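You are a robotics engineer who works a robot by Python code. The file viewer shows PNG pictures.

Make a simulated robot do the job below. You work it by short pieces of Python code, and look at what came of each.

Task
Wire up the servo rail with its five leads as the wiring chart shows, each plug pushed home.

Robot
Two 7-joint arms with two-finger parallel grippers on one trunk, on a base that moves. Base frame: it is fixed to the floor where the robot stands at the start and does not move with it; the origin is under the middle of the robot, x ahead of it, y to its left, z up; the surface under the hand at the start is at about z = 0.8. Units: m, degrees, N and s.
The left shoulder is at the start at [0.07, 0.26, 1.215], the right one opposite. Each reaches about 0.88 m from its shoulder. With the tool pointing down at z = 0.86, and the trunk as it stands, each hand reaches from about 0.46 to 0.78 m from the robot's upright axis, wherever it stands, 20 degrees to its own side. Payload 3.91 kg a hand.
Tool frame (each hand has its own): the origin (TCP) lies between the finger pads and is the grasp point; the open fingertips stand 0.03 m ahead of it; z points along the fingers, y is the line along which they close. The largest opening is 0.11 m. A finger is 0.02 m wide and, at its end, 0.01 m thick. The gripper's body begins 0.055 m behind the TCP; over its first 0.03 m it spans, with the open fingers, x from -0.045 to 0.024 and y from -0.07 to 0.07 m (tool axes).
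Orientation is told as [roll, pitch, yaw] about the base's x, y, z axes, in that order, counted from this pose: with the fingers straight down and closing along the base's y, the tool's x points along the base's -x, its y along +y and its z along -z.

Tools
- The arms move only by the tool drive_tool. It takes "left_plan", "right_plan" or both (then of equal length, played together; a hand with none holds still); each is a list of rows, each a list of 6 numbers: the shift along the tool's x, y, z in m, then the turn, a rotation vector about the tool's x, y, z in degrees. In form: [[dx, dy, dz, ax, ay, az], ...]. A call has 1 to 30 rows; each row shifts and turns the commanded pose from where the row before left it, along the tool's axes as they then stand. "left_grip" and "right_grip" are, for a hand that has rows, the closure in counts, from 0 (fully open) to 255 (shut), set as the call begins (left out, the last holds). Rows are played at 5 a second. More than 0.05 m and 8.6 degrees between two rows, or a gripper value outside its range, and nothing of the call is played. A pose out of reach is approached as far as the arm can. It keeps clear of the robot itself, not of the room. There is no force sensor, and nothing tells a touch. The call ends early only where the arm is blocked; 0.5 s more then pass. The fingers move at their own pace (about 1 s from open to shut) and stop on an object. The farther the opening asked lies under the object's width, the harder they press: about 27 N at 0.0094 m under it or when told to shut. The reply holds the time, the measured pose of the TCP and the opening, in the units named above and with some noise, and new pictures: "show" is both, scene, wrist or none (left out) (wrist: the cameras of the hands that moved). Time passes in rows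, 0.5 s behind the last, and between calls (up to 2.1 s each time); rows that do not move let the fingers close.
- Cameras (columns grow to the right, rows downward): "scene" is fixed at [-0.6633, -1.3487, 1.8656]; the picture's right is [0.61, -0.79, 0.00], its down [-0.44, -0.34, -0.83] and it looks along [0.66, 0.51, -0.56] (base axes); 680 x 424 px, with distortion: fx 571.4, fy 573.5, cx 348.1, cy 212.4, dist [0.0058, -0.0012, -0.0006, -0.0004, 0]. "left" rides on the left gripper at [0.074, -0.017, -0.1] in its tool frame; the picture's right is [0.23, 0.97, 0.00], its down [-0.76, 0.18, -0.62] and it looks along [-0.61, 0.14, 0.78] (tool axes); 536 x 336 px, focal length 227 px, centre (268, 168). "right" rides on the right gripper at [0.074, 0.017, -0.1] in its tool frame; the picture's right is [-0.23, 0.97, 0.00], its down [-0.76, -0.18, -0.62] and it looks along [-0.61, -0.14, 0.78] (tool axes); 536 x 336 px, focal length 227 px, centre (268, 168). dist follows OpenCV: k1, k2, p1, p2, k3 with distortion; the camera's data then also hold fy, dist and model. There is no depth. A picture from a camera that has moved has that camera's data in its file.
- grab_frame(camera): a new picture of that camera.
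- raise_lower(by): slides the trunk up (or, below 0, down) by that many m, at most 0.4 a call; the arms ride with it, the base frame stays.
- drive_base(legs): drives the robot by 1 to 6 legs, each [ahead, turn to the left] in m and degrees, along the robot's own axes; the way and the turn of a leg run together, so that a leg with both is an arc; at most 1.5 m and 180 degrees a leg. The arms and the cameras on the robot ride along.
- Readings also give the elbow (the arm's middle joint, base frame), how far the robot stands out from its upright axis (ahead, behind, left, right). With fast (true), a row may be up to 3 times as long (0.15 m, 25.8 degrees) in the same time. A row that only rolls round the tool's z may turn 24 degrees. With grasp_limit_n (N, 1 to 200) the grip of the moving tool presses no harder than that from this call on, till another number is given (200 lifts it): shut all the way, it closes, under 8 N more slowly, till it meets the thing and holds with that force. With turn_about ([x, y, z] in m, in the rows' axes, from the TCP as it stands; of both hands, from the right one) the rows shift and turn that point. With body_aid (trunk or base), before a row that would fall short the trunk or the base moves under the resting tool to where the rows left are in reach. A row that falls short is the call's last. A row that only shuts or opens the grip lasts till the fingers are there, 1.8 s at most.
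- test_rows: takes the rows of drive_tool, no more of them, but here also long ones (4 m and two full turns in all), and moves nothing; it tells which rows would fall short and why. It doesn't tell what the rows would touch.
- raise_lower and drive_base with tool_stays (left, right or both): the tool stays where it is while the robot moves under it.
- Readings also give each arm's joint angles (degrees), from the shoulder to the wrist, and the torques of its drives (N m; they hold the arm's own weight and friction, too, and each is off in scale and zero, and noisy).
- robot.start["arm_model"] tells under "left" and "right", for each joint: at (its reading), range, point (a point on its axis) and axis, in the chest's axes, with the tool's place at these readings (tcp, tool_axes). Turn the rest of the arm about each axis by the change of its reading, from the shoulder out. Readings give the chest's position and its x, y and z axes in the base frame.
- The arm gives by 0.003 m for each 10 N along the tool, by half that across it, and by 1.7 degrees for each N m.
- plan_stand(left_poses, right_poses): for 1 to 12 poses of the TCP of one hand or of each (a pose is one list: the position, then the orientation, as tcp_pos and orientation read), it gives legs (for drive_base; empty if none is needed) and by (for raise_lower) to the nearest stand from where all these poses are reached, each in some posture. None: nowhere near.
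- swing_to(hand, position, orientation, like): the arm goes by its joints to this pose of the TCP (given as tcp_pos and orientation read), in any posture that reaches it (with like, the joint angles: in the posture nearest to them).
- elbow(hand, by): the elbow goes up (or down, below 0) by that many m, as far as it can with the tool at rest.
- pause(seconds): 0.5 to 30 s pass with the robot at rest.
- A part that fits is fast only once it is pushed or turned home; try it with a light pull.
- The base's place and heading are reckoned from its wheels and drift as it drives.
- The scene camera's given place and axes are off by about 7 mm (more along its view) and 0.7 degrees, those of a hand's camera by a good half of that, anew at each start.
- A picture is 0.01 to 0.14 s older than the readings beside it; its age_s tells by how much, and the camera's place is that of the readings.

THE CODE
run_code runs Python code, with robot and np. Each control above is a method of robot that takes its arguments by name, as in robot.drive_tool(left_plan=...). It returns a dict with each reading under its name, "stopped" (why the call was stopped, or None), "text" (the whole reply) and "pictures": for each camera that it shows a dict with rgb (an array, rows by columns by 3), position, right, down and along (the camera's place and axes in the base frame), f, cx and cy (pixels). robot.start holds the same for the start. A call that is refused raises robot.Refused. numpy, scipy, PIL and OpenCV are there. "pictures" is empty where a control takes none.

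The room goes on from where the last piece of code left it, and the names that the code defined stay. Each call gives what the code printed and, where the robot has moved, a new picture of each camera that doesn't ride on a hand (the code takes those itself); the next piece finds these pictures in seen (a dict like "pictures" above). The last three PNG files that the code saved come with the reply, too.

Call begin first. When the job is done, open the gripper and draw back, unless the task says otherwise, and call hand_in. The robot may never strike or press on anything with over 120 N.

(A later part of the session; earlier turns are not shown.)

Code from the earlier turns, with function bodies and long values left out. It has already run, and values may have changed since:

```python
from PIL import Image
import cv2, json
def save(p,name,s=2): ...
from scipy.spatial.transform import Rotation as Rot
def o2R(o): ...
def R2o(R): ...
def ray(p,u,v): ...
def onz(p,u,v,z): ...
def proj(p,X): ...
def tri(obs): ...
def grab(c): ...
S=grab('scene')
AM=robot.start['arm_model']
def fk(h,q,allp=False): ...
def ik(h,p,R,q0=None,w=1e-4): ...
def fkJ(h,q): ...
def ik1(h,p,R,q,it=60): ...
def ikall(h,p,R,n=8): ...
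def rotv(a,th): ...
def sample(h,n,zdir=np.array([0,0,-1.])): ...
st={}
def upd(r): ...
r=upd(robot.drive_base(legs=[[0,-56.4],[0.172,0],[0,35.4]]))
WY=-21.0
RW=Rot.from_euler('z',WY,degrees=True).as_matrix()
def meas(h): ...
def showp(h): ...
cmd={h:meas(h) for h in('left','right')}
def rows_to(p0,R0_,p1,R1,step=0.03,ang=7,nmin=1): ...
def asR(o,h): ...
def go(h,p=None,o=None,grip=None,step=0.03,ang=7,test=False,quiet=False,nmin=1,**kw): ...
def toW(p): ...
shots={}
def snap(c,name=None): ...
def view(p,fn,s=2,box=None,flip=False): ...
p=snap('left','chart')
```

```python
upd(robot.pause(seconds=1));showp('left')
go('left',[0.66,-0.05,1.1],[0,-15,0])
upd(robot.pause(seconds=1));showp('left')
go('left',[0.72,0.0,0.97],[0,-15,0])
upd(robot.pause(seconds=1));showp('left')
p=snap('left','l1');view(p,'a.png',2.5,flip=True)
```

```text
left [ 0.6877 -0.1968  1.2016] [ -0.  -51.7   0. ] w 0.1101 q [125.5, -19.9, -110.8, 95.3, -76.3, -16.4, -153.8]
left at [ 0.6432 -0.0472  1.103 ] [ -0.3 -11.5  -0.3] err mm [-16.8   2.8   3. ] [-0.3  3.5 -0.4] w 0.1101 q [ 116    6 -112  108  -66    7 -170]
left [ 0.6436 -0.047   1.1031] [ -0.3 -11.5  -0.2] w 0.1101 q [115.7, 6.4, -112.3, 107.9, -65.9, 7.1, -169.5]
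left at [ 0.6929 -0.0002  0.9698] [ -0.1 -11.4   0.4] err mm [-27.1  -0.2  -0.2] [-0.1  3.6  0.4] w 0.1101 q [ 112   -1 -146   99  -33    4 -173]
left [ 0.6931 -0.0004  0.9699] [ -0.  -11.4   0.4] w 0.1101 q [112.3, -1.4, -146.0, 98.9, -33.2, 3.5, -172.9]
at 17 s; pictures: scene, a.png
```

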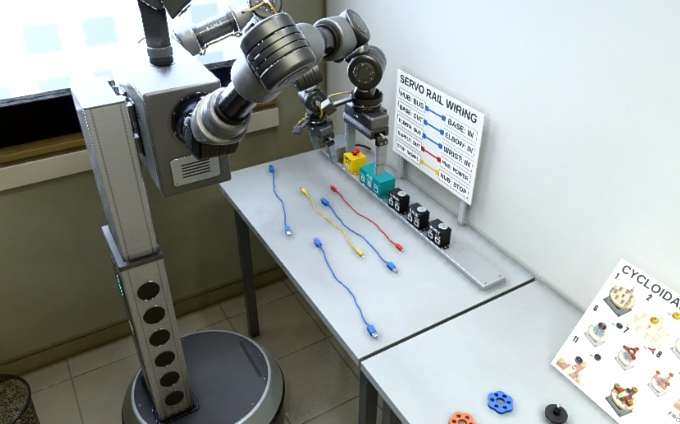

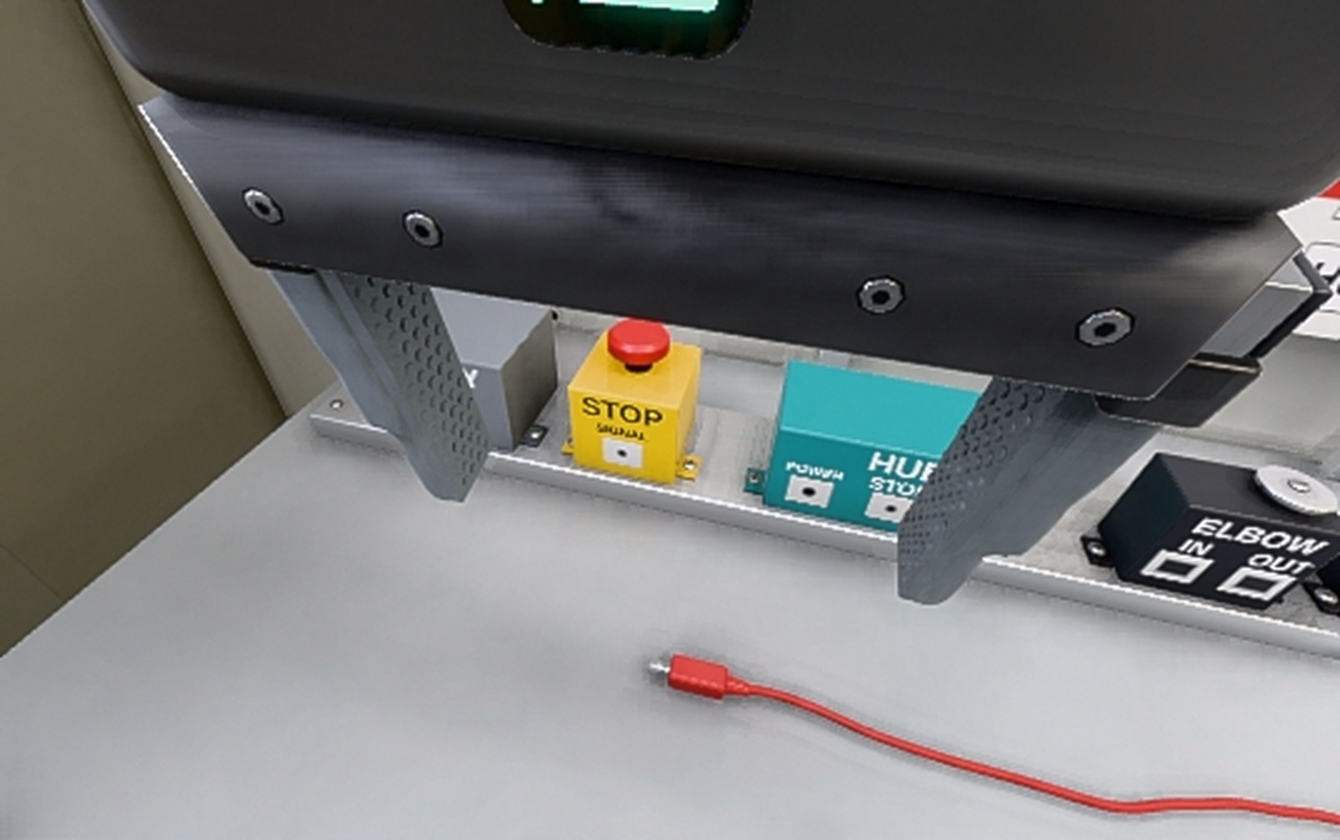

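```python
def sync(h): cmd[h]=meas(h)
sync('left')
def chest():
    return RW.T@np.array(st['chest position']), RW.T@np.array(st['chest axes']).T
print(chest())
def swivels(h,pW,RWt,dzc=0):
    c,C=chest();c=c+[0,0,dzc];p=C.T@(np.array(pW)-c);R=C.T@RWt
    rg=np.array(AM[h]['range']);out=[]
    seeds=[[95,20,-120,80,-60,10,q7] for q7 in(140,-140,0)]+[[95,10,120,100,50,0,q7] for q7 in (140,-140,0)]+[[60,-5,-7,33,50,-95,-42],[-40,126,18,110,-55,10,140]]
    for q0 in seeds:
        q,e,mg=ik1(h,p,R,q0,60)
        if e<1e-3 and not any(abs(q-o[1]).max()<8 for o in out): out.append((mg,q))
    out.sort(key=lambda x:-x[0]);return out
for h,ts in(('left',[0.15,0.05,-0.05,-0.13]),('right',[-0.13,-0.25,-0.35,-0.47])):
  for n in [0.62,0.70,0.77]:
    for t in ts:
        o=swivels(h,[n,t,0.87],o2R([0,0,0]))
        print(h,n,t,[(round(m),q.round().astype(int).tolist()) for m,q in o[:3]])
```

```text
(array([ 0.14  , -0.0994,  1.2943]), array([[ 1.    ,  0.0055,  0.0002],
       [-0.0055,  1.    , -0.0002],
       [-0.0002,  0.0001,  1.    ]]))
left 0.62 0.15 [(15, [83, 33, -114, 101, -64, -11, 157])]
left 0.62 0.05 [(6, [80, 20, -109, 97, -69, -12, 166])]
left 0.62 -0.05 [(2, [78, 6, -104, 86, -74, -11, 170])]
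left 0.62 -0.13 [(3, [76, -6, -102, 73, -76, -11, 169]), (3, [26, -13, -41, 84, 21, -112, 23]), (1, [94, -15, -137, 81, -43, 11, -171])]
left 0.7 0.15 [(22, [84, 27, -115, 81, -62, -1, 145]), (2, [26, 2, -7, 87, 12, -113, -6])]
left 0.7 0.05 [(19, [83, 15, -112, 76, -65, -1, 153]), (3, [28, -3, -19, 84, 16, -112, 3])]
left 0.7 -0.05 [(15, [81, 1, -109, 64, -69, 0, 155]), (6, [32, -10, -29, 75, 23, -109, 8])]
left 0.7 -0.13 [(10, [79, -13, -109, 47, -70, 3, 152]), (5, [35, -18, -31, 64, 20, -104, 16])]
left 0.77 0.15 [(22, [83, 17, -117, 56, -62, 10, 133]), (10, [38, 1, -10, 66, 28, -105, -20]), (5, [86, -18, 124, 58, 57, 14, -135])]
left 0.77 0.05 [(20, [82, 5, -116, 50, -64, 11, 139]), (12, [40, -6, -18, 62, 30, -103, -11])]
left 0.77 -0.05 [(11, [81, -12, -124, 32, -64, 21, 142]), (8, [43, -15, -18, 53, 14, -98, 9])]
left 0.77 -0.13 [(4, [53, -19, -15, 32, -27, -87, 51])]
right 0.62 -0.13 [(2, [77, 3, -103, 83, -74, -11, 170]), (0, [23, -8, -36, 91, 17, -115, 20])]
right 0.62 -0.25 [(6, [81, 19, -109, 96, -69, -11, 166])]
right 0.62 -0.35 [(16, [83, 33, -114, 100, -64, -10, 156])]
right 0.62 -0.47 [(23, [84, 47, -115, 97, -61, -8, 139]), (4, [85, -18, 116, 97, 63, -8, -168])]
right 0.7 -0.13 [(15, [80, -3, -109, 60, -69, 1, 155]), (7, [33, -12, -31, 72, 24, -108, 8])]
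right 0.7 -0.25 [(19, [83, 14, -112, 75, -65, -1, 153]), (3, [28, -3, -19, 83, 17, -112, 3])]
right 0.7 -0.35 [(22, [84, 26, -115, 80, -62, -1, 145]), (2, [26, 2, -7, 87, 13, -113, -6])]
right 0.7 -0.47 [(24, [85, 38, -116, 77, -60, 2, 130]), (10, [85, -13, 118, 77, 61, 2, -155]), (3, [27, 8, 6, 84, 11, -112, -20])]
right 0.77 -0.13 [(7, [44, -16, -17, 50, 3, -96, 20]), (6, [80, -17, -134, 27, -59, 30, 146]), (0, [76, -23, 123, 15, 65, 32, -93])]
right 0.77 -0.25 [(20, [82, 4, -117, 49, -64, 11, 139]), (12, [40, -7, -18, 61, 30, -103, -12])]
right 0.77 -0.35 [(22, [83, 16, -117, 55, -62, 11, 133]), (10, [39, 0, -11, 65, 29, -105, -21]), (5, [86, -18, 124, 57, 57, 15, -135])]
right 0.77 -0.47 [(23, [83, 26, -118, 50, -61, 14, 119]), (18, [83, -5, 119, 50, 63, 13, -140]), (12, [41, 8, -2, 60, 34, -103, -37])]
at 17 s; pictures: none, as the robot has not moved
```

```python
Sw=toW(S)
def onn(p,u,v,n):
    o,d=ray(p,u,v); return o+d*(n-o[0])/d[0]
def ont(p,u,v,t):
    o,d=ray(p,u,v); return o+d*(t-o[1])/d[1]
print('table back',onz(Sw,1069/2,556/2,0.82))
for n in(0.95,1.0): print('wall corner',onn(Sw,326,100,n))
print('floor line',onz(Sw,540/2,565/2,0),onz(Sw,300/2,665/2,0))
for u,v in[(795,138),(968,228),(940,409),(786,300)]: print('chart',onn(Sw,u/2,v/2,0.94))
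go('left',[0.62,0.0,1.1],[0,0,-10])
```

```text
table back [ 0.9506 -0.7137  0.82  ]
wall corner [0.95   0.4752 0.9248]
wall corner [1.     0.5659 0.8815]
floor line [0.6539 0.5561 0.    ] [0.0531 0.5242 0.    ]
chart [ 0.94   -0.0314  1.2154]
chart [ 0.94   -0.4427  1.2145]
chart [ 0.94   -0.4382  0.9159]
chart [ 0.94   -0.0284  0.9187]
left at [ 0.6838 -0.0008  0.9875] [  0.1 -10.3  -1.1] err mm [  63.8   -0.8 -112.5] [ -0.9 -10.3   8.9] w 0.1101 q [ 115   -2 -146  102  -32    5 -173]
at 18 s; pictures: scene
```

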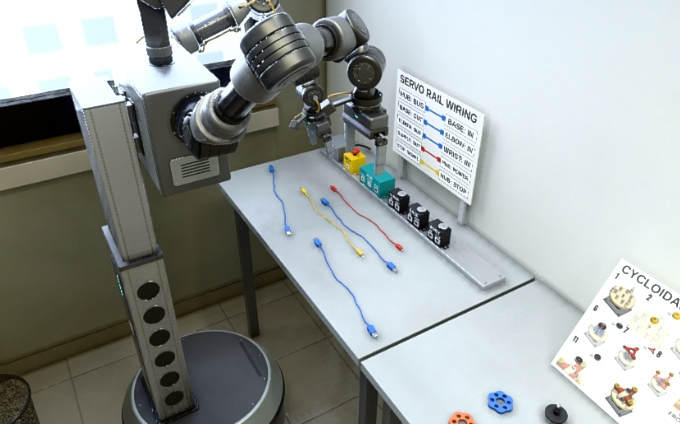

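```python
STD=None
def extra(r):
    keys=('clock','left_','right_','trunk travel','robot x','stands out','chest ')
    return [l for l in r['text'].split('\n') if l.strip() and not l.startswith(keys)]
def go(h,p=None,o=None,grip=None,step=0.03,ang=7,test=False,quiet=False,nmin=1,tol=0.003,**kw):
    p=cmd[h][0] if p is None else np.array(p,float);R=asR(o,h)
    rows=rows_to(*cmd[h],p,R,step,ang,nmin)
    if test:
        out=robot.test_rows(**{h+'_plan':rows_to(*cmd[h],p,R,0.05,8.5)[:30]});print(out['text']);return 'every row is in reach' in out['text']
    for i in range(0,len(rows),30):
        a={h+'_plan':rows[i:i+30]}
        if grip is not None: a[h+'_grip']=int(grip)
        r=upd(robot.drive_tool(**a,**kw));ex=extra(r)
        if ex: print(ex)
        if r.get('stopped') or any('short' in l for l in ex):
            sync(h);showp(h);raise RuntimeError('move ended early')
    cmd[h]=(p,R)
    pm,Rm=meas(h);e=pm-p;er=np.degrees(Rot.from_matrix(Rm@R.T).as_rotvec())
    if not quiet or np.linalg.norm(e)>tol: print(h,'at',pm,R2o(Rm).round(1),'err mm',(e*1000).round(1),er.round(1),'w',st[h+'_gripper_width'],'q',np.round(st[h+'_joint angles']).astype(int))
    if np.linalg.norm(e)>0.008: sync(h);raise RuntimeError('far off')
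    return True
def swing(h,p,o,like):
    R=RW@asR(o,h)
    r=upd(robot.swing_to(hand=h,position=[float(x) for x in RW@np.array(p)],orientation=[float(x) for x in R2o(R)],like=[float(x) for x in like]))
    print(extra(r));sync(h);showp(h)
sync('left')
go('left',[0.62,0.0,1.1],[0,0,25])
```

```text
["left joints allow a turn about the tool's z of: [30.0, -320.0]"]
left at [0.6193 0.0015 1.1019] [ 0.3 -0.1 25.4] err mm [-0.7  1.5  1.9] [0.3 0.  0.4] w 0.1101 q [ 125    8 -129  111  -48   22 -146]
at 19 s; pictures: scene
```

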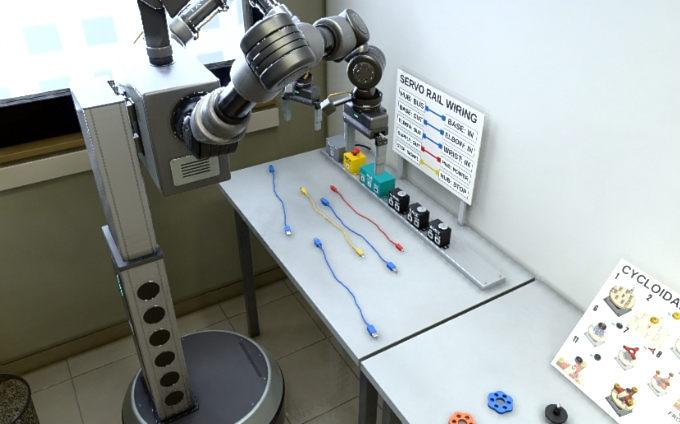

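```python
for y in (120,215,300): go('left',None,[0,0,y],ang=8.5,quiet=True)
go('left',[0.66,0.14,1.08],[0,0,-20])
swing('right',[0.64,-0.47,1.12],[0,0,0],[90,45,-118,92,-61,-3,138])
```

```text
["left joints allow a turn about the tool's z of: [120.0, -230.0]"]
["left joints allow a turn about the tool's z of: [220.0, -130.0]"]
["left joints allow a turn about the tool's z of: [300.0, -50.0]"]
["left joints allow a turn about the tool's z of: [320.0, -30.0]"]
left at [0.6588 0.1415 1.0803] [ -0.1   0.2 -19.7] err mm [-1.2  1.5  0.3] [-0.   0.2  0.3] w 0.1101 q [ 114   31 -119  106  -69   15  144]
[]
right [ 0.6403 -0.4716  1.12  ] [0.2 0.1 0.1] w 0.11 q [120.8, 46.8, -120.6, 106.2, -77.1, 17.8, 145.6]
at 34 s; pictures: scene
```

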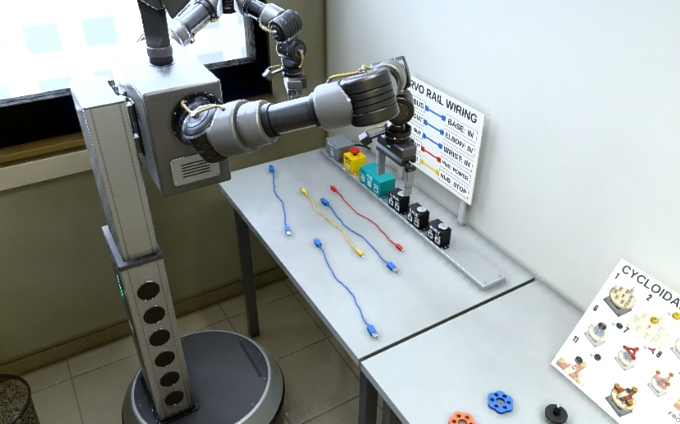

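```python
def extra(r):
    keys=('clock','left_','right_','trunk travel','robot x','stands out','chest ','left joints allow','right joints allow')
    return [l for l in r['text'].split('\n') if l.strip() and not l.startswith(keys)]
go('right',[0.70,-0.47,1.0],[0,-10,0])
for i,t in enumerate([-0.46,-0.35,-0.24]):
    go('right',[0.75,t,0.92],[0,-25,0])
    upd(robot.pause(seconds=0.5))
    p=snap('right','r%d'%i);view(p,'abc'[i]+'.png',2.5,flip=True)
```

```text
right at [ 0.6999 -0.47    1.001 ] [ -0.1 -10.1  -0.2] err mm [-0.1  0.   1. ] [-0.1 -0.1 -0.2] w 0.11 q [ 105   45 -122   98  -61   -1  142]
right at [ 0.7507 -0.4605  0.9184] [  0.  -24.9  -0.2] err mm [ 0.7 -0.5 -1.6] [ 0.   0.1 -0.2] w 0.11 q [  91   44 -121   92  -42  -19  135]
right at [ 0.75   -0.3491  0.9188] [  0.  -24.9  -0.2] err mm [ 0.   0.9 -1.2] [ 0.   0.1 -0.2] w 0.11 q [  92   31 -120   95  -49  -23  151]
right at [ 0.7506 -0.2403  0.9183] [  0.  -24.9  -0.2] err mm [ 0.6 -0.3 -1.7] [ 0.   0.1 -0.2] w 0.11 q [  88   17 -114   90  -58  -25  161]
at 41 s; pictures: scene, a.png, b.png, c.png
```

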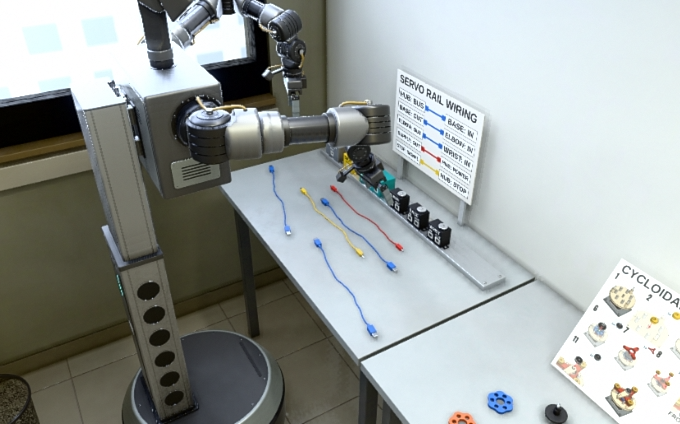

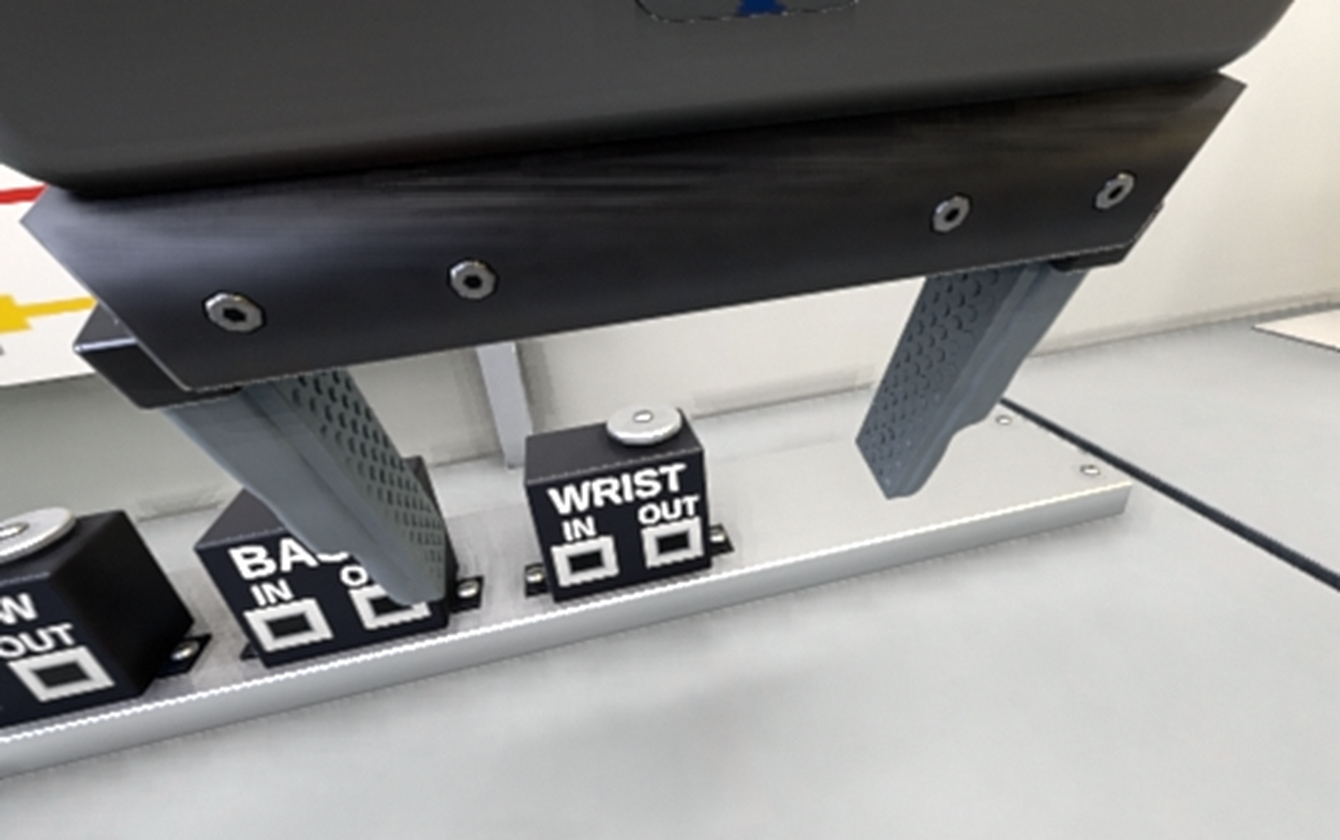

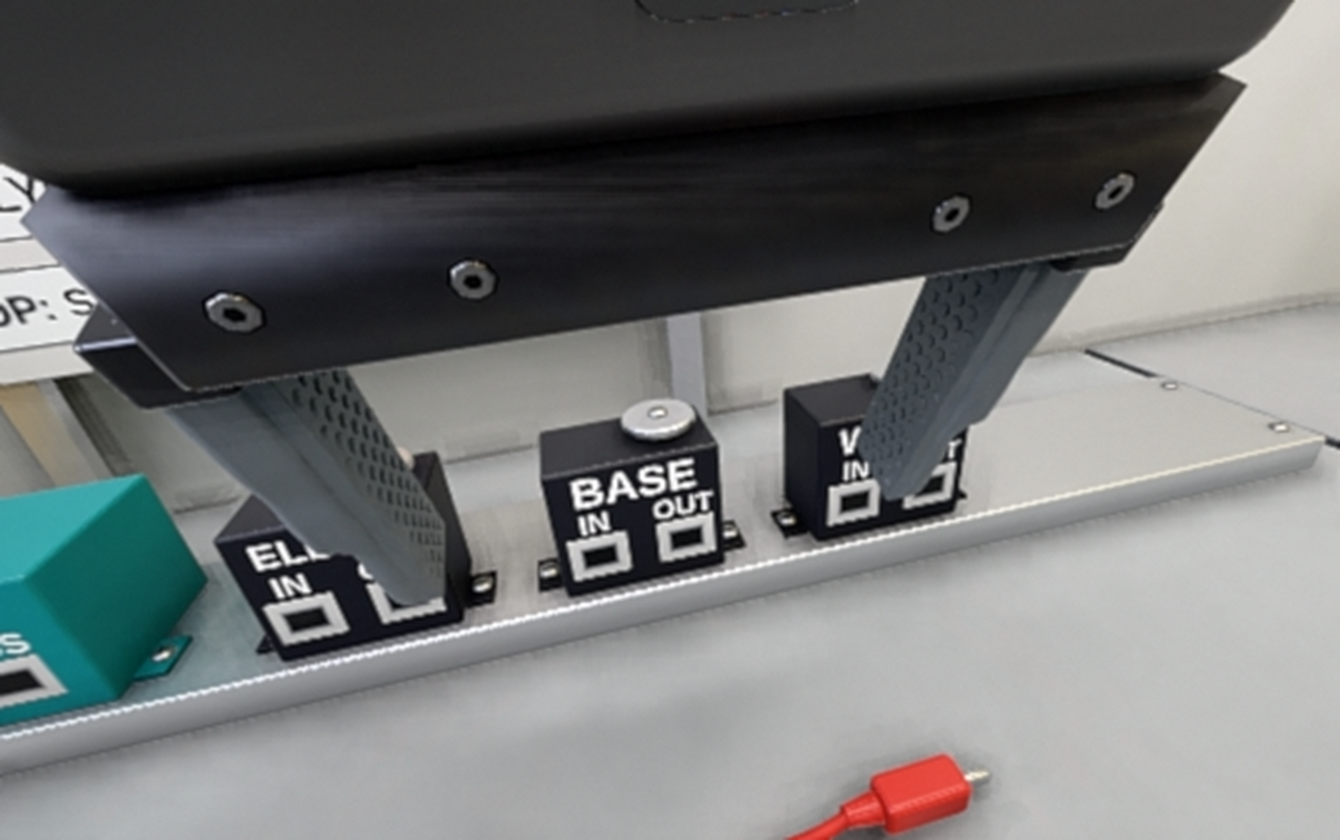

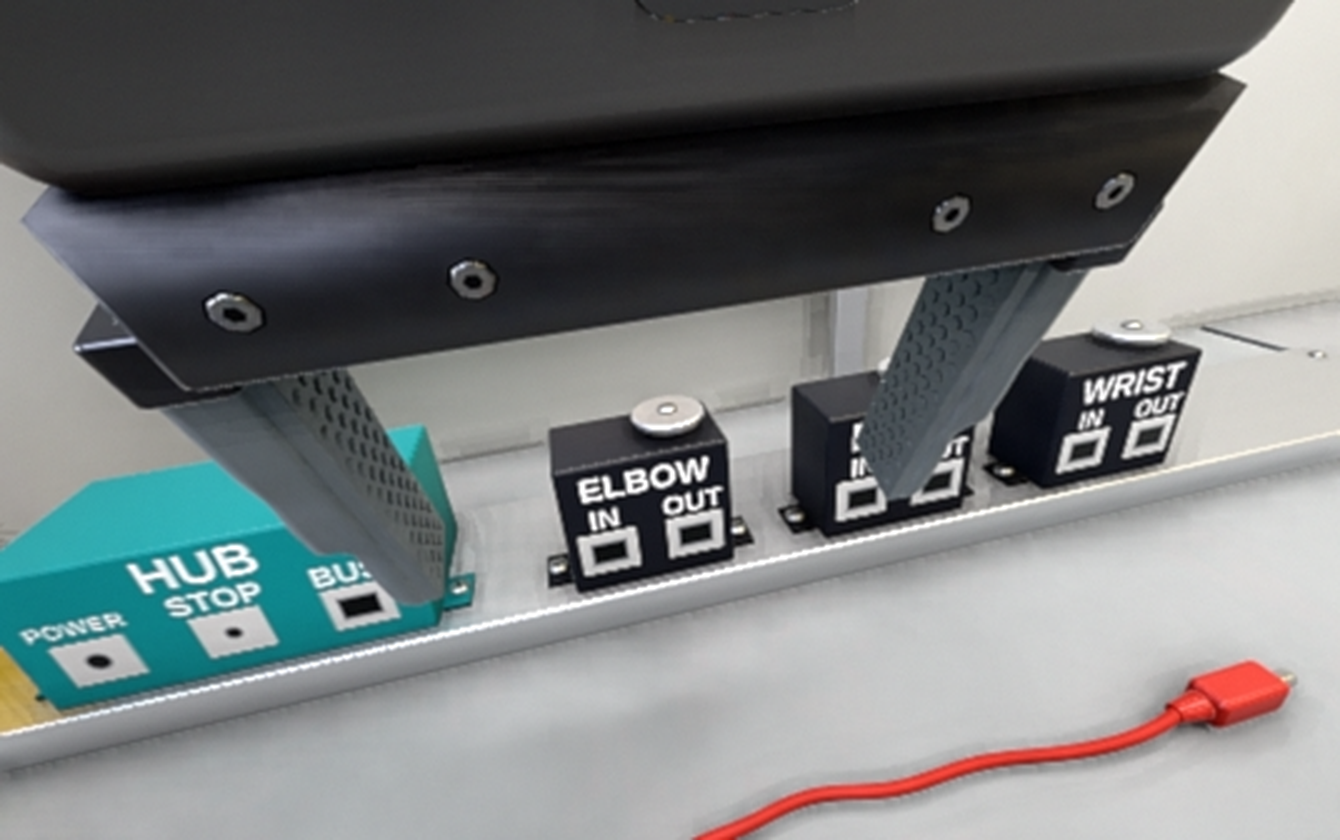

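```python
def F(name,X,Y,s=2.5): return (shots[name],536-X/s,336-Y/s)
print('wrist in',tri([F('r0',584,560),F('r1',853,501),F('r2',1082,450)]))
print('wrist out',tri([F('r0',673,543),F('r2',1149,437)]))
print('base in',tri([F('r0',289,627),F('r1',599,555),F('r2',861,497)]))
print('elb in',tri([F('r1',304,618),F('r2',609,551)]))
print('elb out',tri([F('r0',62,676),F('r2',695,533)]))
print('knob',tri([F('r0',643,416),F('r2',1132,325)]))
print('red tip',tri([F('r1',987,773),F('r2',1294,678)]))
print('rail corner bottom',tri([F('r0',1126,513),F('r1',1316,466)]),'top',tri([F('r0',1132,483),F('r1',1321,439)]))
for nm,p,o in [('r3',[0.75,-0.13,0.92],[0,-25,-15]),('r4',[0.76,-0.2,0.95],[0,0,0]),('r5',[0.76,-0.33,0.93],[0,5,0]),('r6',[0.76,-0.44,0.93],[0,0,25]),('r7',[0.73,-0.47,0.95],[0,-15,45]),('r8',[0.73,-0.40,0.92],[0,-20,-20])]:
    if go('right',p,o,test=True):
        go('right',p,o);upd(robot.pause(seconds=0.5));snap('right',nm)
def sheet(names,fn,cols=2,s=1.3):
    W,H=int(536*s),int(336*s);rows=(len(names)+cols-1)//cols
    im=Image.new('RGB',(W*cols,H*rows))
    for i,n in enumerate(names): im.paste(Image.fromarray(shots[n]['rgb']).resize((W,H),Image.LANCZOS).rotate(180),((i%cols)*W,(i//cols)*H))
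    im.save(fn)
sheet([n for n in ['r3','r4','r5','r6','r7','r8'] if n in shots],'a.png')
```

```text
wrist in (array([ 0.8195, -0.4335,  0.8347]), [0.0005, 0.0004, 0.0003])
wrist out (array([ 0.8196, -0.4685,  0.8335]), [0.0004, 0.0004])
base in (array([ 0.8187, -0.3274,  0.8352]), [0.0013, 0.0007, 0.0006])
elb in (array([ 0.8169, -0.2221,  0.8379]), [0.0001, 0.0001])
elb out (array([ 0.8179, -0.2563,  0.8356]), [0.0009, 0.0009])
knob (array([ 0.8392, -0.4656,  0.8811]), [0.0002, 0.0002])
red tip (array([ 0.7252, -0.4274,  0.8034]), [0.0002, 0.0002])
rail corner bottom (array([ 0.8138, -0.6823,  0.7985]), [0.0006, 0.0006]) top (array([ 0.8203, -0.6894,  0.8093]), [0.0003, 0.0003])
every row is in reach
right at [ 0.7499 -0.1296  0.9184] [ -0.3 -25.2 -14.8] err mm [-0.1  0.4 -1.6] [-0.3 -0.1  0.1] w 0.11 q [ 78  -2 -96  68 -77 -34 173]
every row is in reach
right at [ 0.7619 -0.1986  0.9497] [-0.1 -0.4 -0.2] err mm [ 1.9  1.4 -0.3] [-0.1 -0.4 -0.2] w 0.11 q [  87    3 -103   55  -77    4  142]
every row is in reach
right at [ 0.7606 -0.3301  0.9287] [-0.3  4.9 -0.1] err mm [ 0.6 -0.1 -1.3] [-0.3 -0.1 -0.1] w 0.11 q [  88   14 -115   56  -72   15  133]
every row is in reach
right at [ 0.7602 -0.4389  0.9294] [-0.1  0.1 24.9] err mm [ 0.2  1.1 -0.6] [-0.1  0.  -0.1] w 0.11 q [  91   28 -119   64  -64   12  104]
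every row is in reach
right at [ 0.729  -0.4692  0.9499] [ -0.6 -15.   45.1] err mm [-1.   0.8 -0.1] [-0.4 -0.4 -0.1] w 0.11 q [  93   46 -117   86  -50    5   86]
every row is in reach
right at [ 0.7296 -0.3995  0.9201] [ -0.1 -20.4 -20.3] err mm [-0.4  0.5  0.1] [-0.2 -0.3 -0.3] w 0.11 q [  86   35 -108   93  -65  -24  167]
at 54 s; pictures: scene, a.png
```

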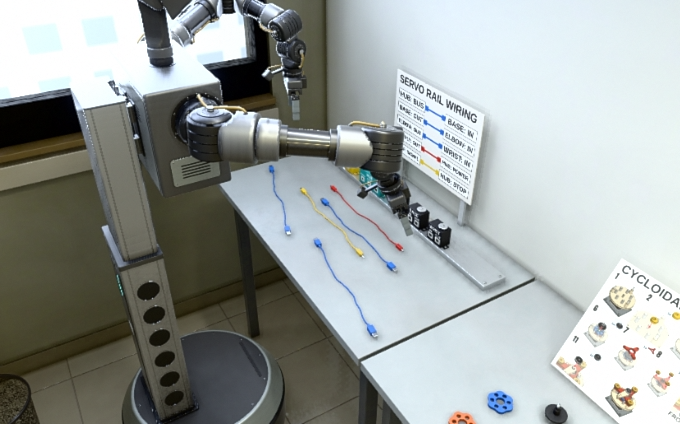

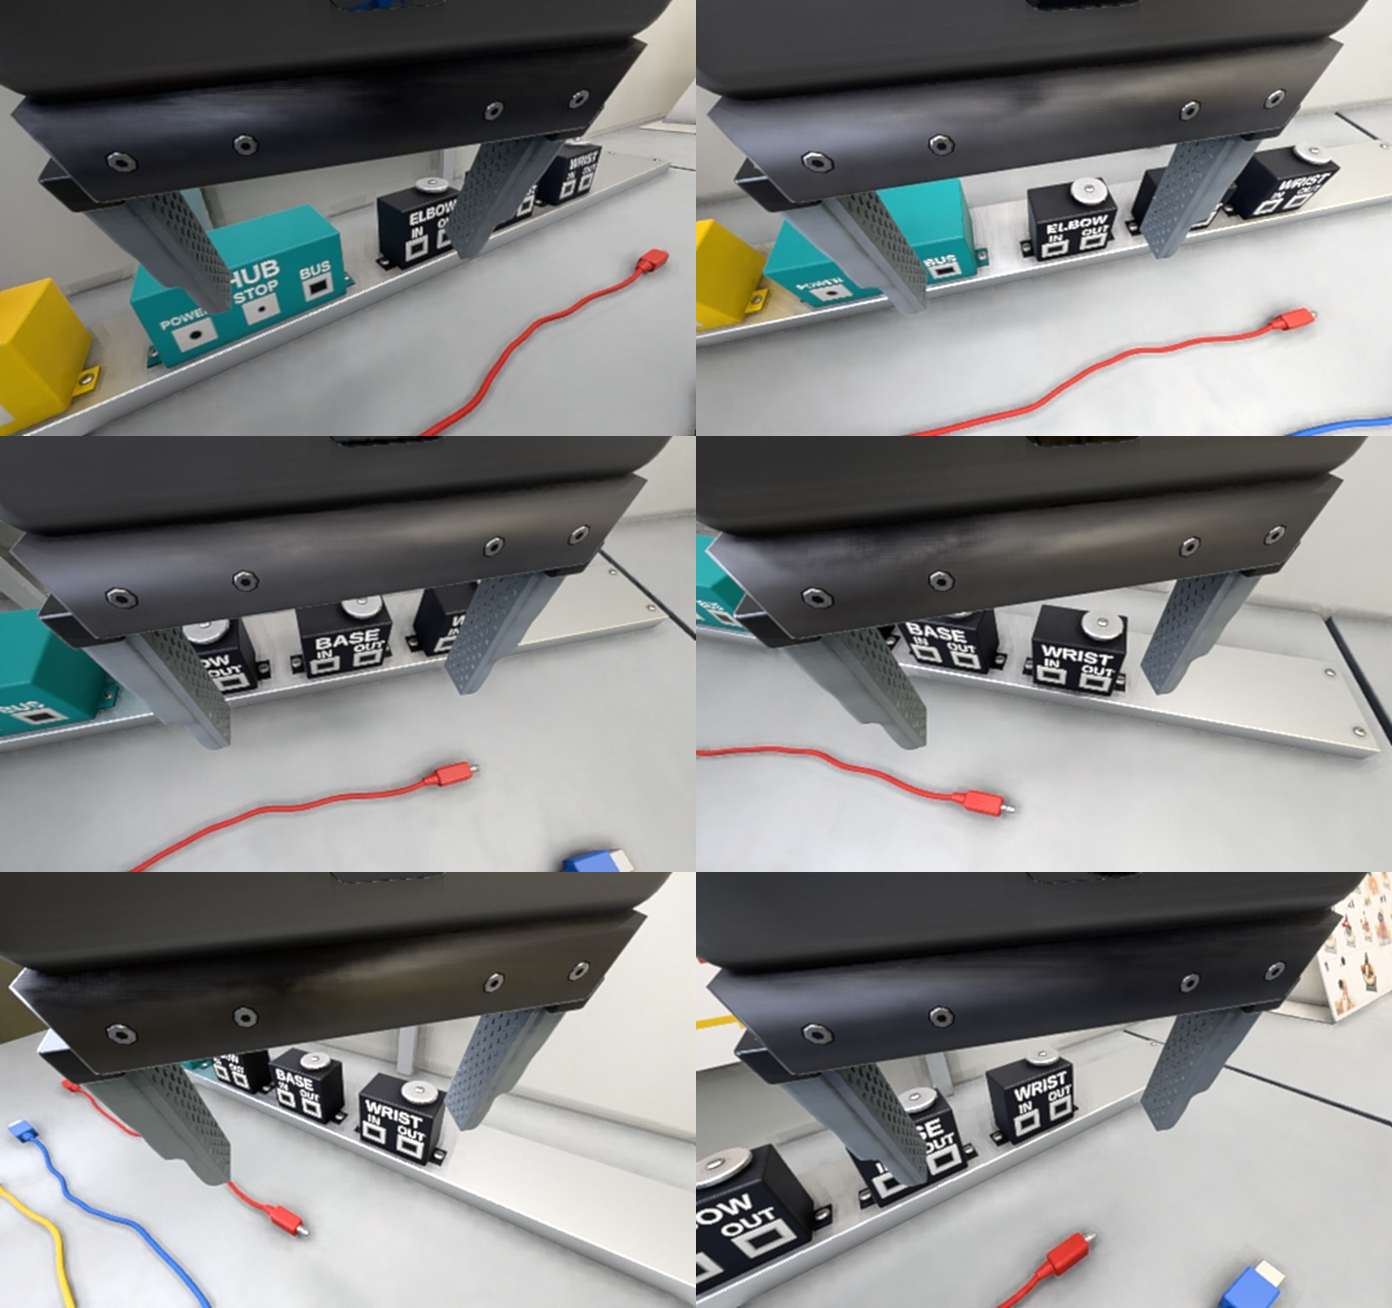

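```python
go('right',[0.70,-0.47,0.97],[0,0,0],quiet=True)
go('left',[0.72,0.15,1.0],[0,-10,-20],quiet=True)
for nm,p,o in [('l2',[0.75,0.16,0.91],[0,-25,-10]),('l3',[0.75,0.06,0.91],[0,-25,-15]),('l4',[0.75,-0.06,0.91],[0,-25,-15]),('l5',[0.77,-0.05,0.93],[0,0,-10]),('l6',[0.76,0.07,0.93],[0,3,0]),('l7',[0.76,0.16,0.93],[0,0,-25]),('l8',[0.73,0.17,0.94],[0,-15,-45]),('l9',[0.74,0.14,0.93],[0,-10,10])]:
    if go('left',p,o,test=True):
        go('left',p,o);upd(robot.pause(seconds=0.5));snap('left',nm)
sheet([n for n in ['l2','l3','l4','l5','l6','l7','l8','l9'] if n in shots],'a.png')
```

```text
left at [0.7163 0.1524 0.9995] [  0.1  -9.9 -19.7] err mm [-3.7  2.4 -0.5] [0.1 0.1 0.3] w 0.1101 q [ 103   32 -122   97  -58    1  135]
every row is in reach
left at [0.7493 0.1624 0.9102] [  0.3 -24.9  -9.9] err mm [-0.7  2.4  0.2] [0.3 0.1 0.2] w 0.1101 q [  92   34 -124   96  -41  -20  138]
every row is in reach
left at [0.7482 0.0619 0.9098] [  0.  -24.8 -14.7] err mm [-1.8  1.9 -0.2] [0.1 0.2 0.3] w 0.1101 q [  91   22 -122   93  -44  -21  143]
every row is in reach
left at [ 0.7475 -0.0574  0.9093] [  0.  -24.8 -14.6] err mm [-2.5  2.6 -0.7] [0.1 0.2 0.4] w 0.1101 q [  88    6 -117   83  -51  -21  151]
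every row is in reach
left at [ 0.7704 -0.0467  0.9304] [-0.1  0.2 -9.7] err mm [0.4 3.3 0.4] [-0.1  0.2  0.3] w 0.1101 q [  88   -7 -121   46  -66   20  138]
every row is in reach
left at [0.759  0.0734 0.9288] [0.1 3.1 0.2] err mm [-1.   3.4 -1.2] [0.1 0.1 0.2] w 0.1101 q [  89   10 -116   59  -68   14  142]
every row is in reach
left at [0.7566 0.1612 0.9308] [ -0.2   0.1 -24.6] err mm [-3.4  1.2  0.8] [-0.1  0.2  0.4] w 0.1101 q [  92   22 -121   69  -62   12  116]
every row is in reach
left at [0.7277 0.1717 0.9402] [  0.3 -14.9 -44.7] err mm [-2.3  1.7  0.2] [ 0.3 -0.1  0.4] w 0.1101 q [  93   37 -120   92  -48   -1  100]
every row is in reach
left at [0.738  0.1424 0.9308] [ 0.  -9.7 10.4] err mm [-2.   2.4  0.8] [-0.1  0.3  0.4] w 0.1101 q [  89   27 -112   85  -64   -8  159]
at 73 s; pictures: scene, a.png
```

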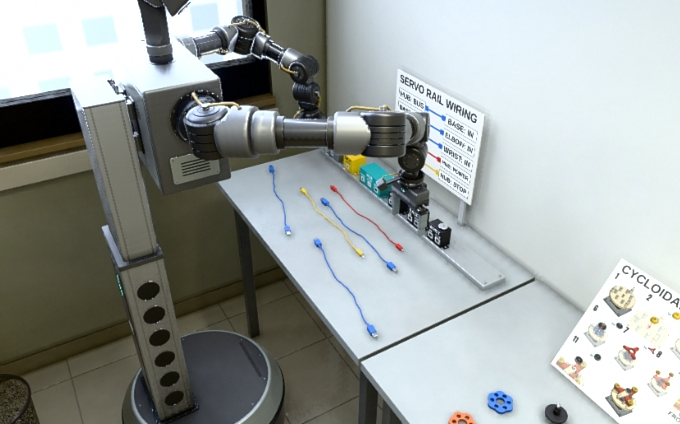

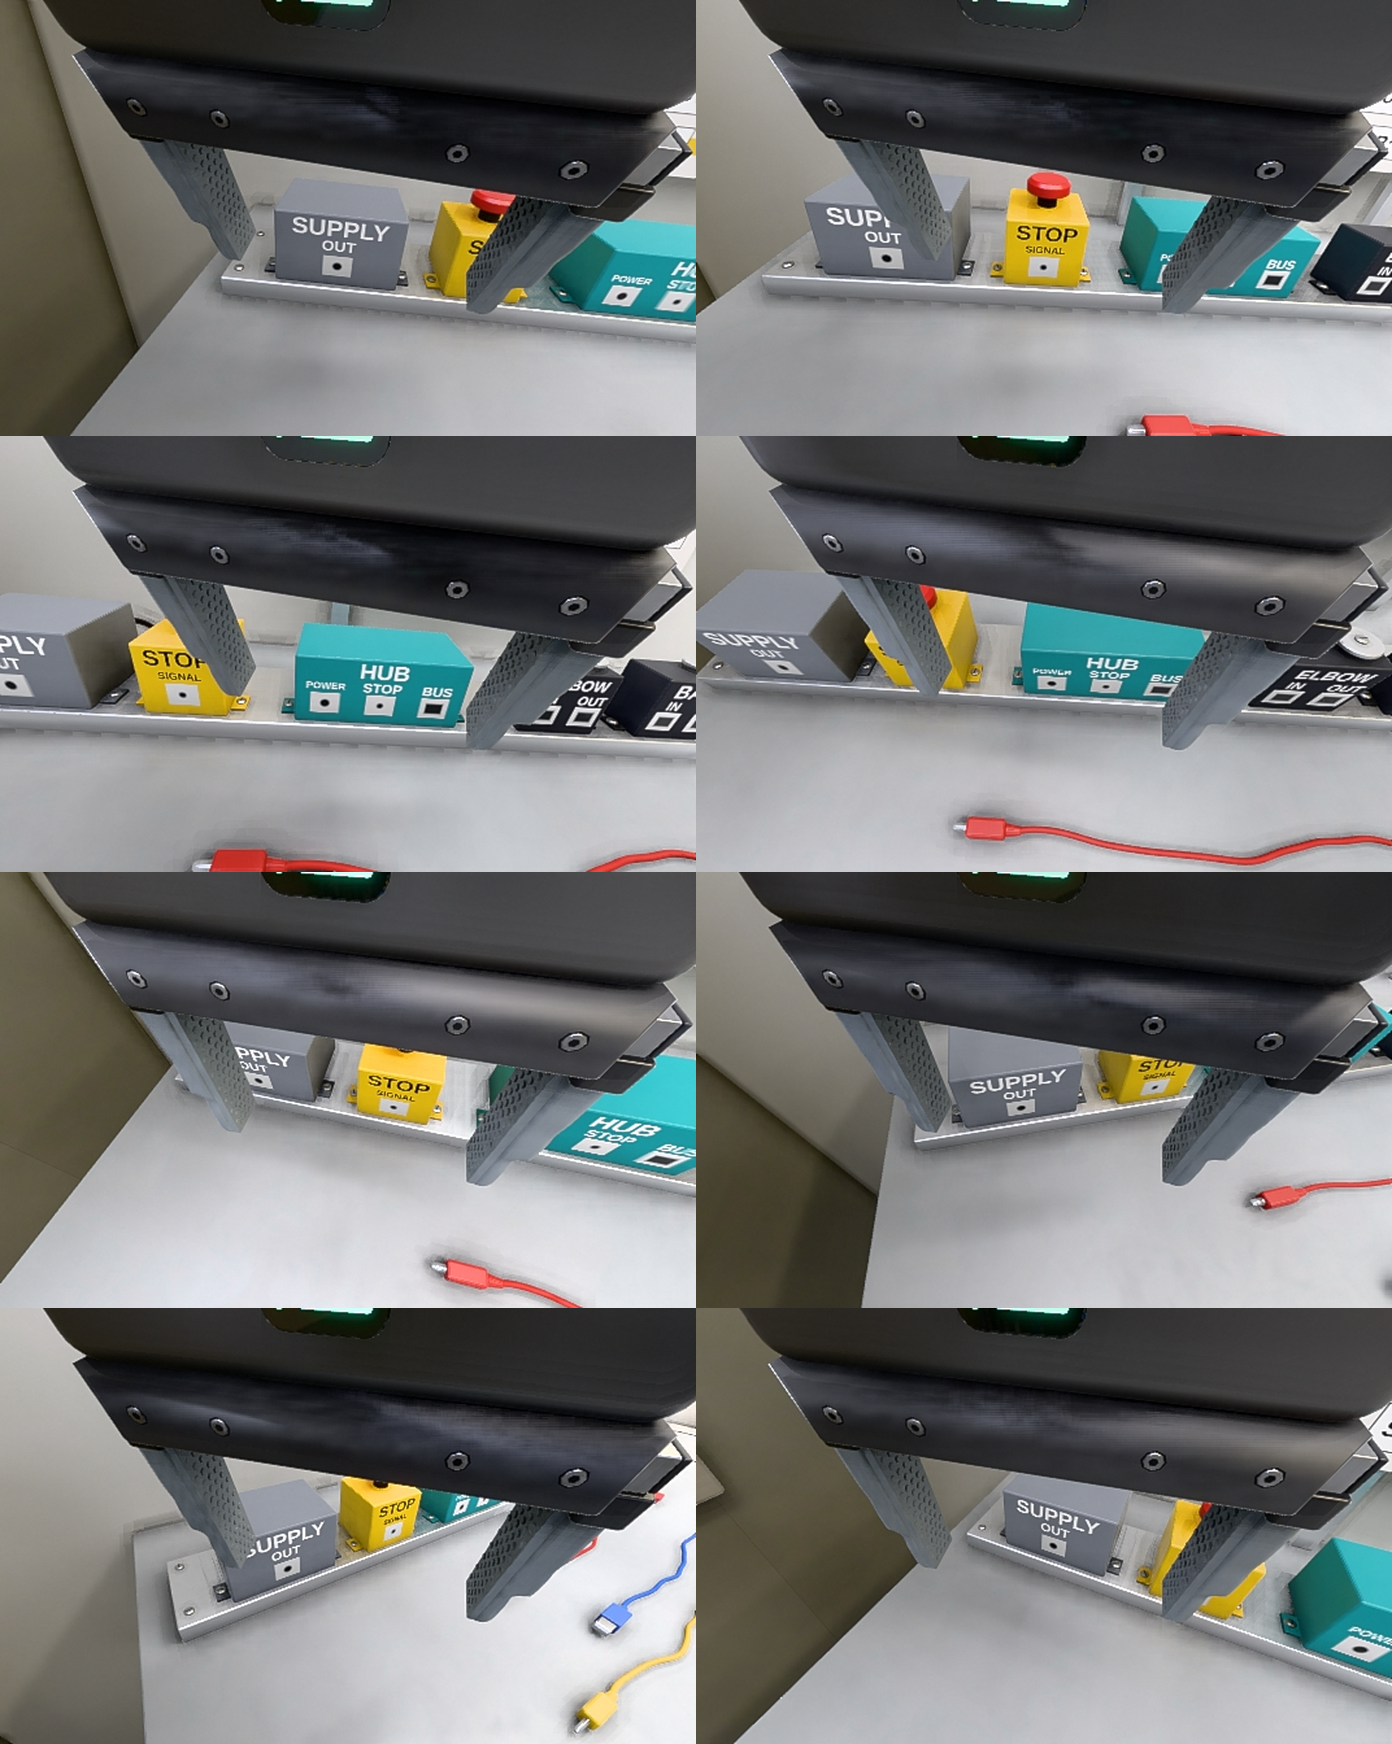

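```python
def camR(p): return np.array([p['right'],p['down'],p['along']]).T
for n,p in shots.items():
    P,R=p['tool'];print(n,R.T@(p['position']-P),(R.T@camR(p))[:,2],(R.T@camR(p))[:,0],p['f'])
def rect(p,O,eu,ev,w,h,res=0.0002,img=None,interp=cv2.INTER_CUBIC):
    # patch centred on O; columns along eu, rows along ev
    nu,nv=int(round(w/res)),int(round(h/res))
    U,V=np.meshgrid((np.arange(nu)+.5-nu/2)*res,(np.arange(nv)+.5-nv/2)*res)
    X=np.array(O)+U[...,None]*np.array(eu,float)+V[...,None]*np.array(ev,float)
    uv=(proj(p,X)-0.5).astype(np.float32)
    return cv2.remap(p['rgb'] if img is None else img,uv[...,0],uv[...,1],interp)
ims=[rect(shots[n],[0.818,-0.14,0.845],[0,-1,0],[0,0,-1],0.74,0.05,0.0005) for n in shots if n!='chart']
Image.fromarray(np.vstack(ims)).save('a.png')
```

```text
chart [ 0.0744 -0.0167 -0.0996] [-0.6054  0.1395  0.7836] [0.2293 0.9734 0.0039] 227.3
l1 [ 0.074  -0.0172 -0.0992] [-0.6069  0.1406  0.7823] [0.2264 0.974  0.0006] 227.3
r0 [ 0.0728  0.0165 -0.0996] [-0.6075 -0.1417  0.7816] [-0.2284  0.9735 -0.001 ] 227.3
r1 [ 0.0726  0.0168 -0.0999] [-0.6072 -0.1419  0.7817] [-0.2284  0.9736 -0.0007] 227.3
r2 [ 0.0731  0.0169 -0.0996] [-0.6087 -0.1404  0.781 ] [-0.2277  0.9738 -0.0023] 227.3
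r3 [ 0.0728  0.0179 -0.0999] [-0.6076 -0.1419  0.7815] [-0.2282  0.9737 -0.0007] 227.3
r4 [ 0.0746  0.0157 -0.1   ] [-0.6078 -0.1411  0.7814] [-0.2271  0.9739 -0.0007] 227.3
r5 [ 0.072   0.0171 -0.1007] [-0.6069 -0.1424  0.7818] [-0.2294  0.9734 -0.0007] 227.3
r6 [ 0.072   0.016  -0.0998] [-0.6077 -0.1415  0.7814] [-0.227   0.9739 -0.0002] 227.3
r7 [ 0.0727  0.0158 -0.1005] [-0.6068 -0.1423  0.782 ] [-0.2284  0.9736 -0.0001] 227.3
r8 [ 0.0729  0.019  -0.099 ] [-0.6067 -0.1411  0.7823] [-0.2265  0.9741  0.    ] 227.3
l2 [ 0.074  -0.0168 -0.0996] [-0.6079  0.1413  0.7814] [0.2272 0.9739 0.0006] 227.3
l3 [ 0.0737 -0.0163 -0.0994] [-0.6082  0.141   0.7812] [0.228  0.9737 0.0017] 227.3
l4 [ 0.0722 -0.0169 -0.0995] [-0.6073  0.1418  0.7818] [0.2278 0.9737 0.0003] 227.3
l5 [ 0.0742 -0.0181 -0.0996] [-0.6053  0.1393  0.7838] [0.2259 0.9741 0.0014] 227.3
l6 [ 0.0725 -0.0184 -0.0998] [-0.6096  0.1404  0.7802] [0.2272 0.9738 0.0022] 227.3
l7 [ 0.0727 -0.0169 -0.0998] [-0.6071  0.143   0.7817] [0.2295 0.9733 0.0001] 227.3
l8 [ 0.0743 -0.0159 -0.1001] [-0.6081  0.1414  0.7811] [ 0.2261  0.974  -0.0003] 227.3
l9 [ 0.0733 -0.0175 -0.0994] [-0.6079  0.1431  0.781 ] [ 0.2265  0.974  -0.0021] 227.3
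at 73 s; pictures: a.png
```

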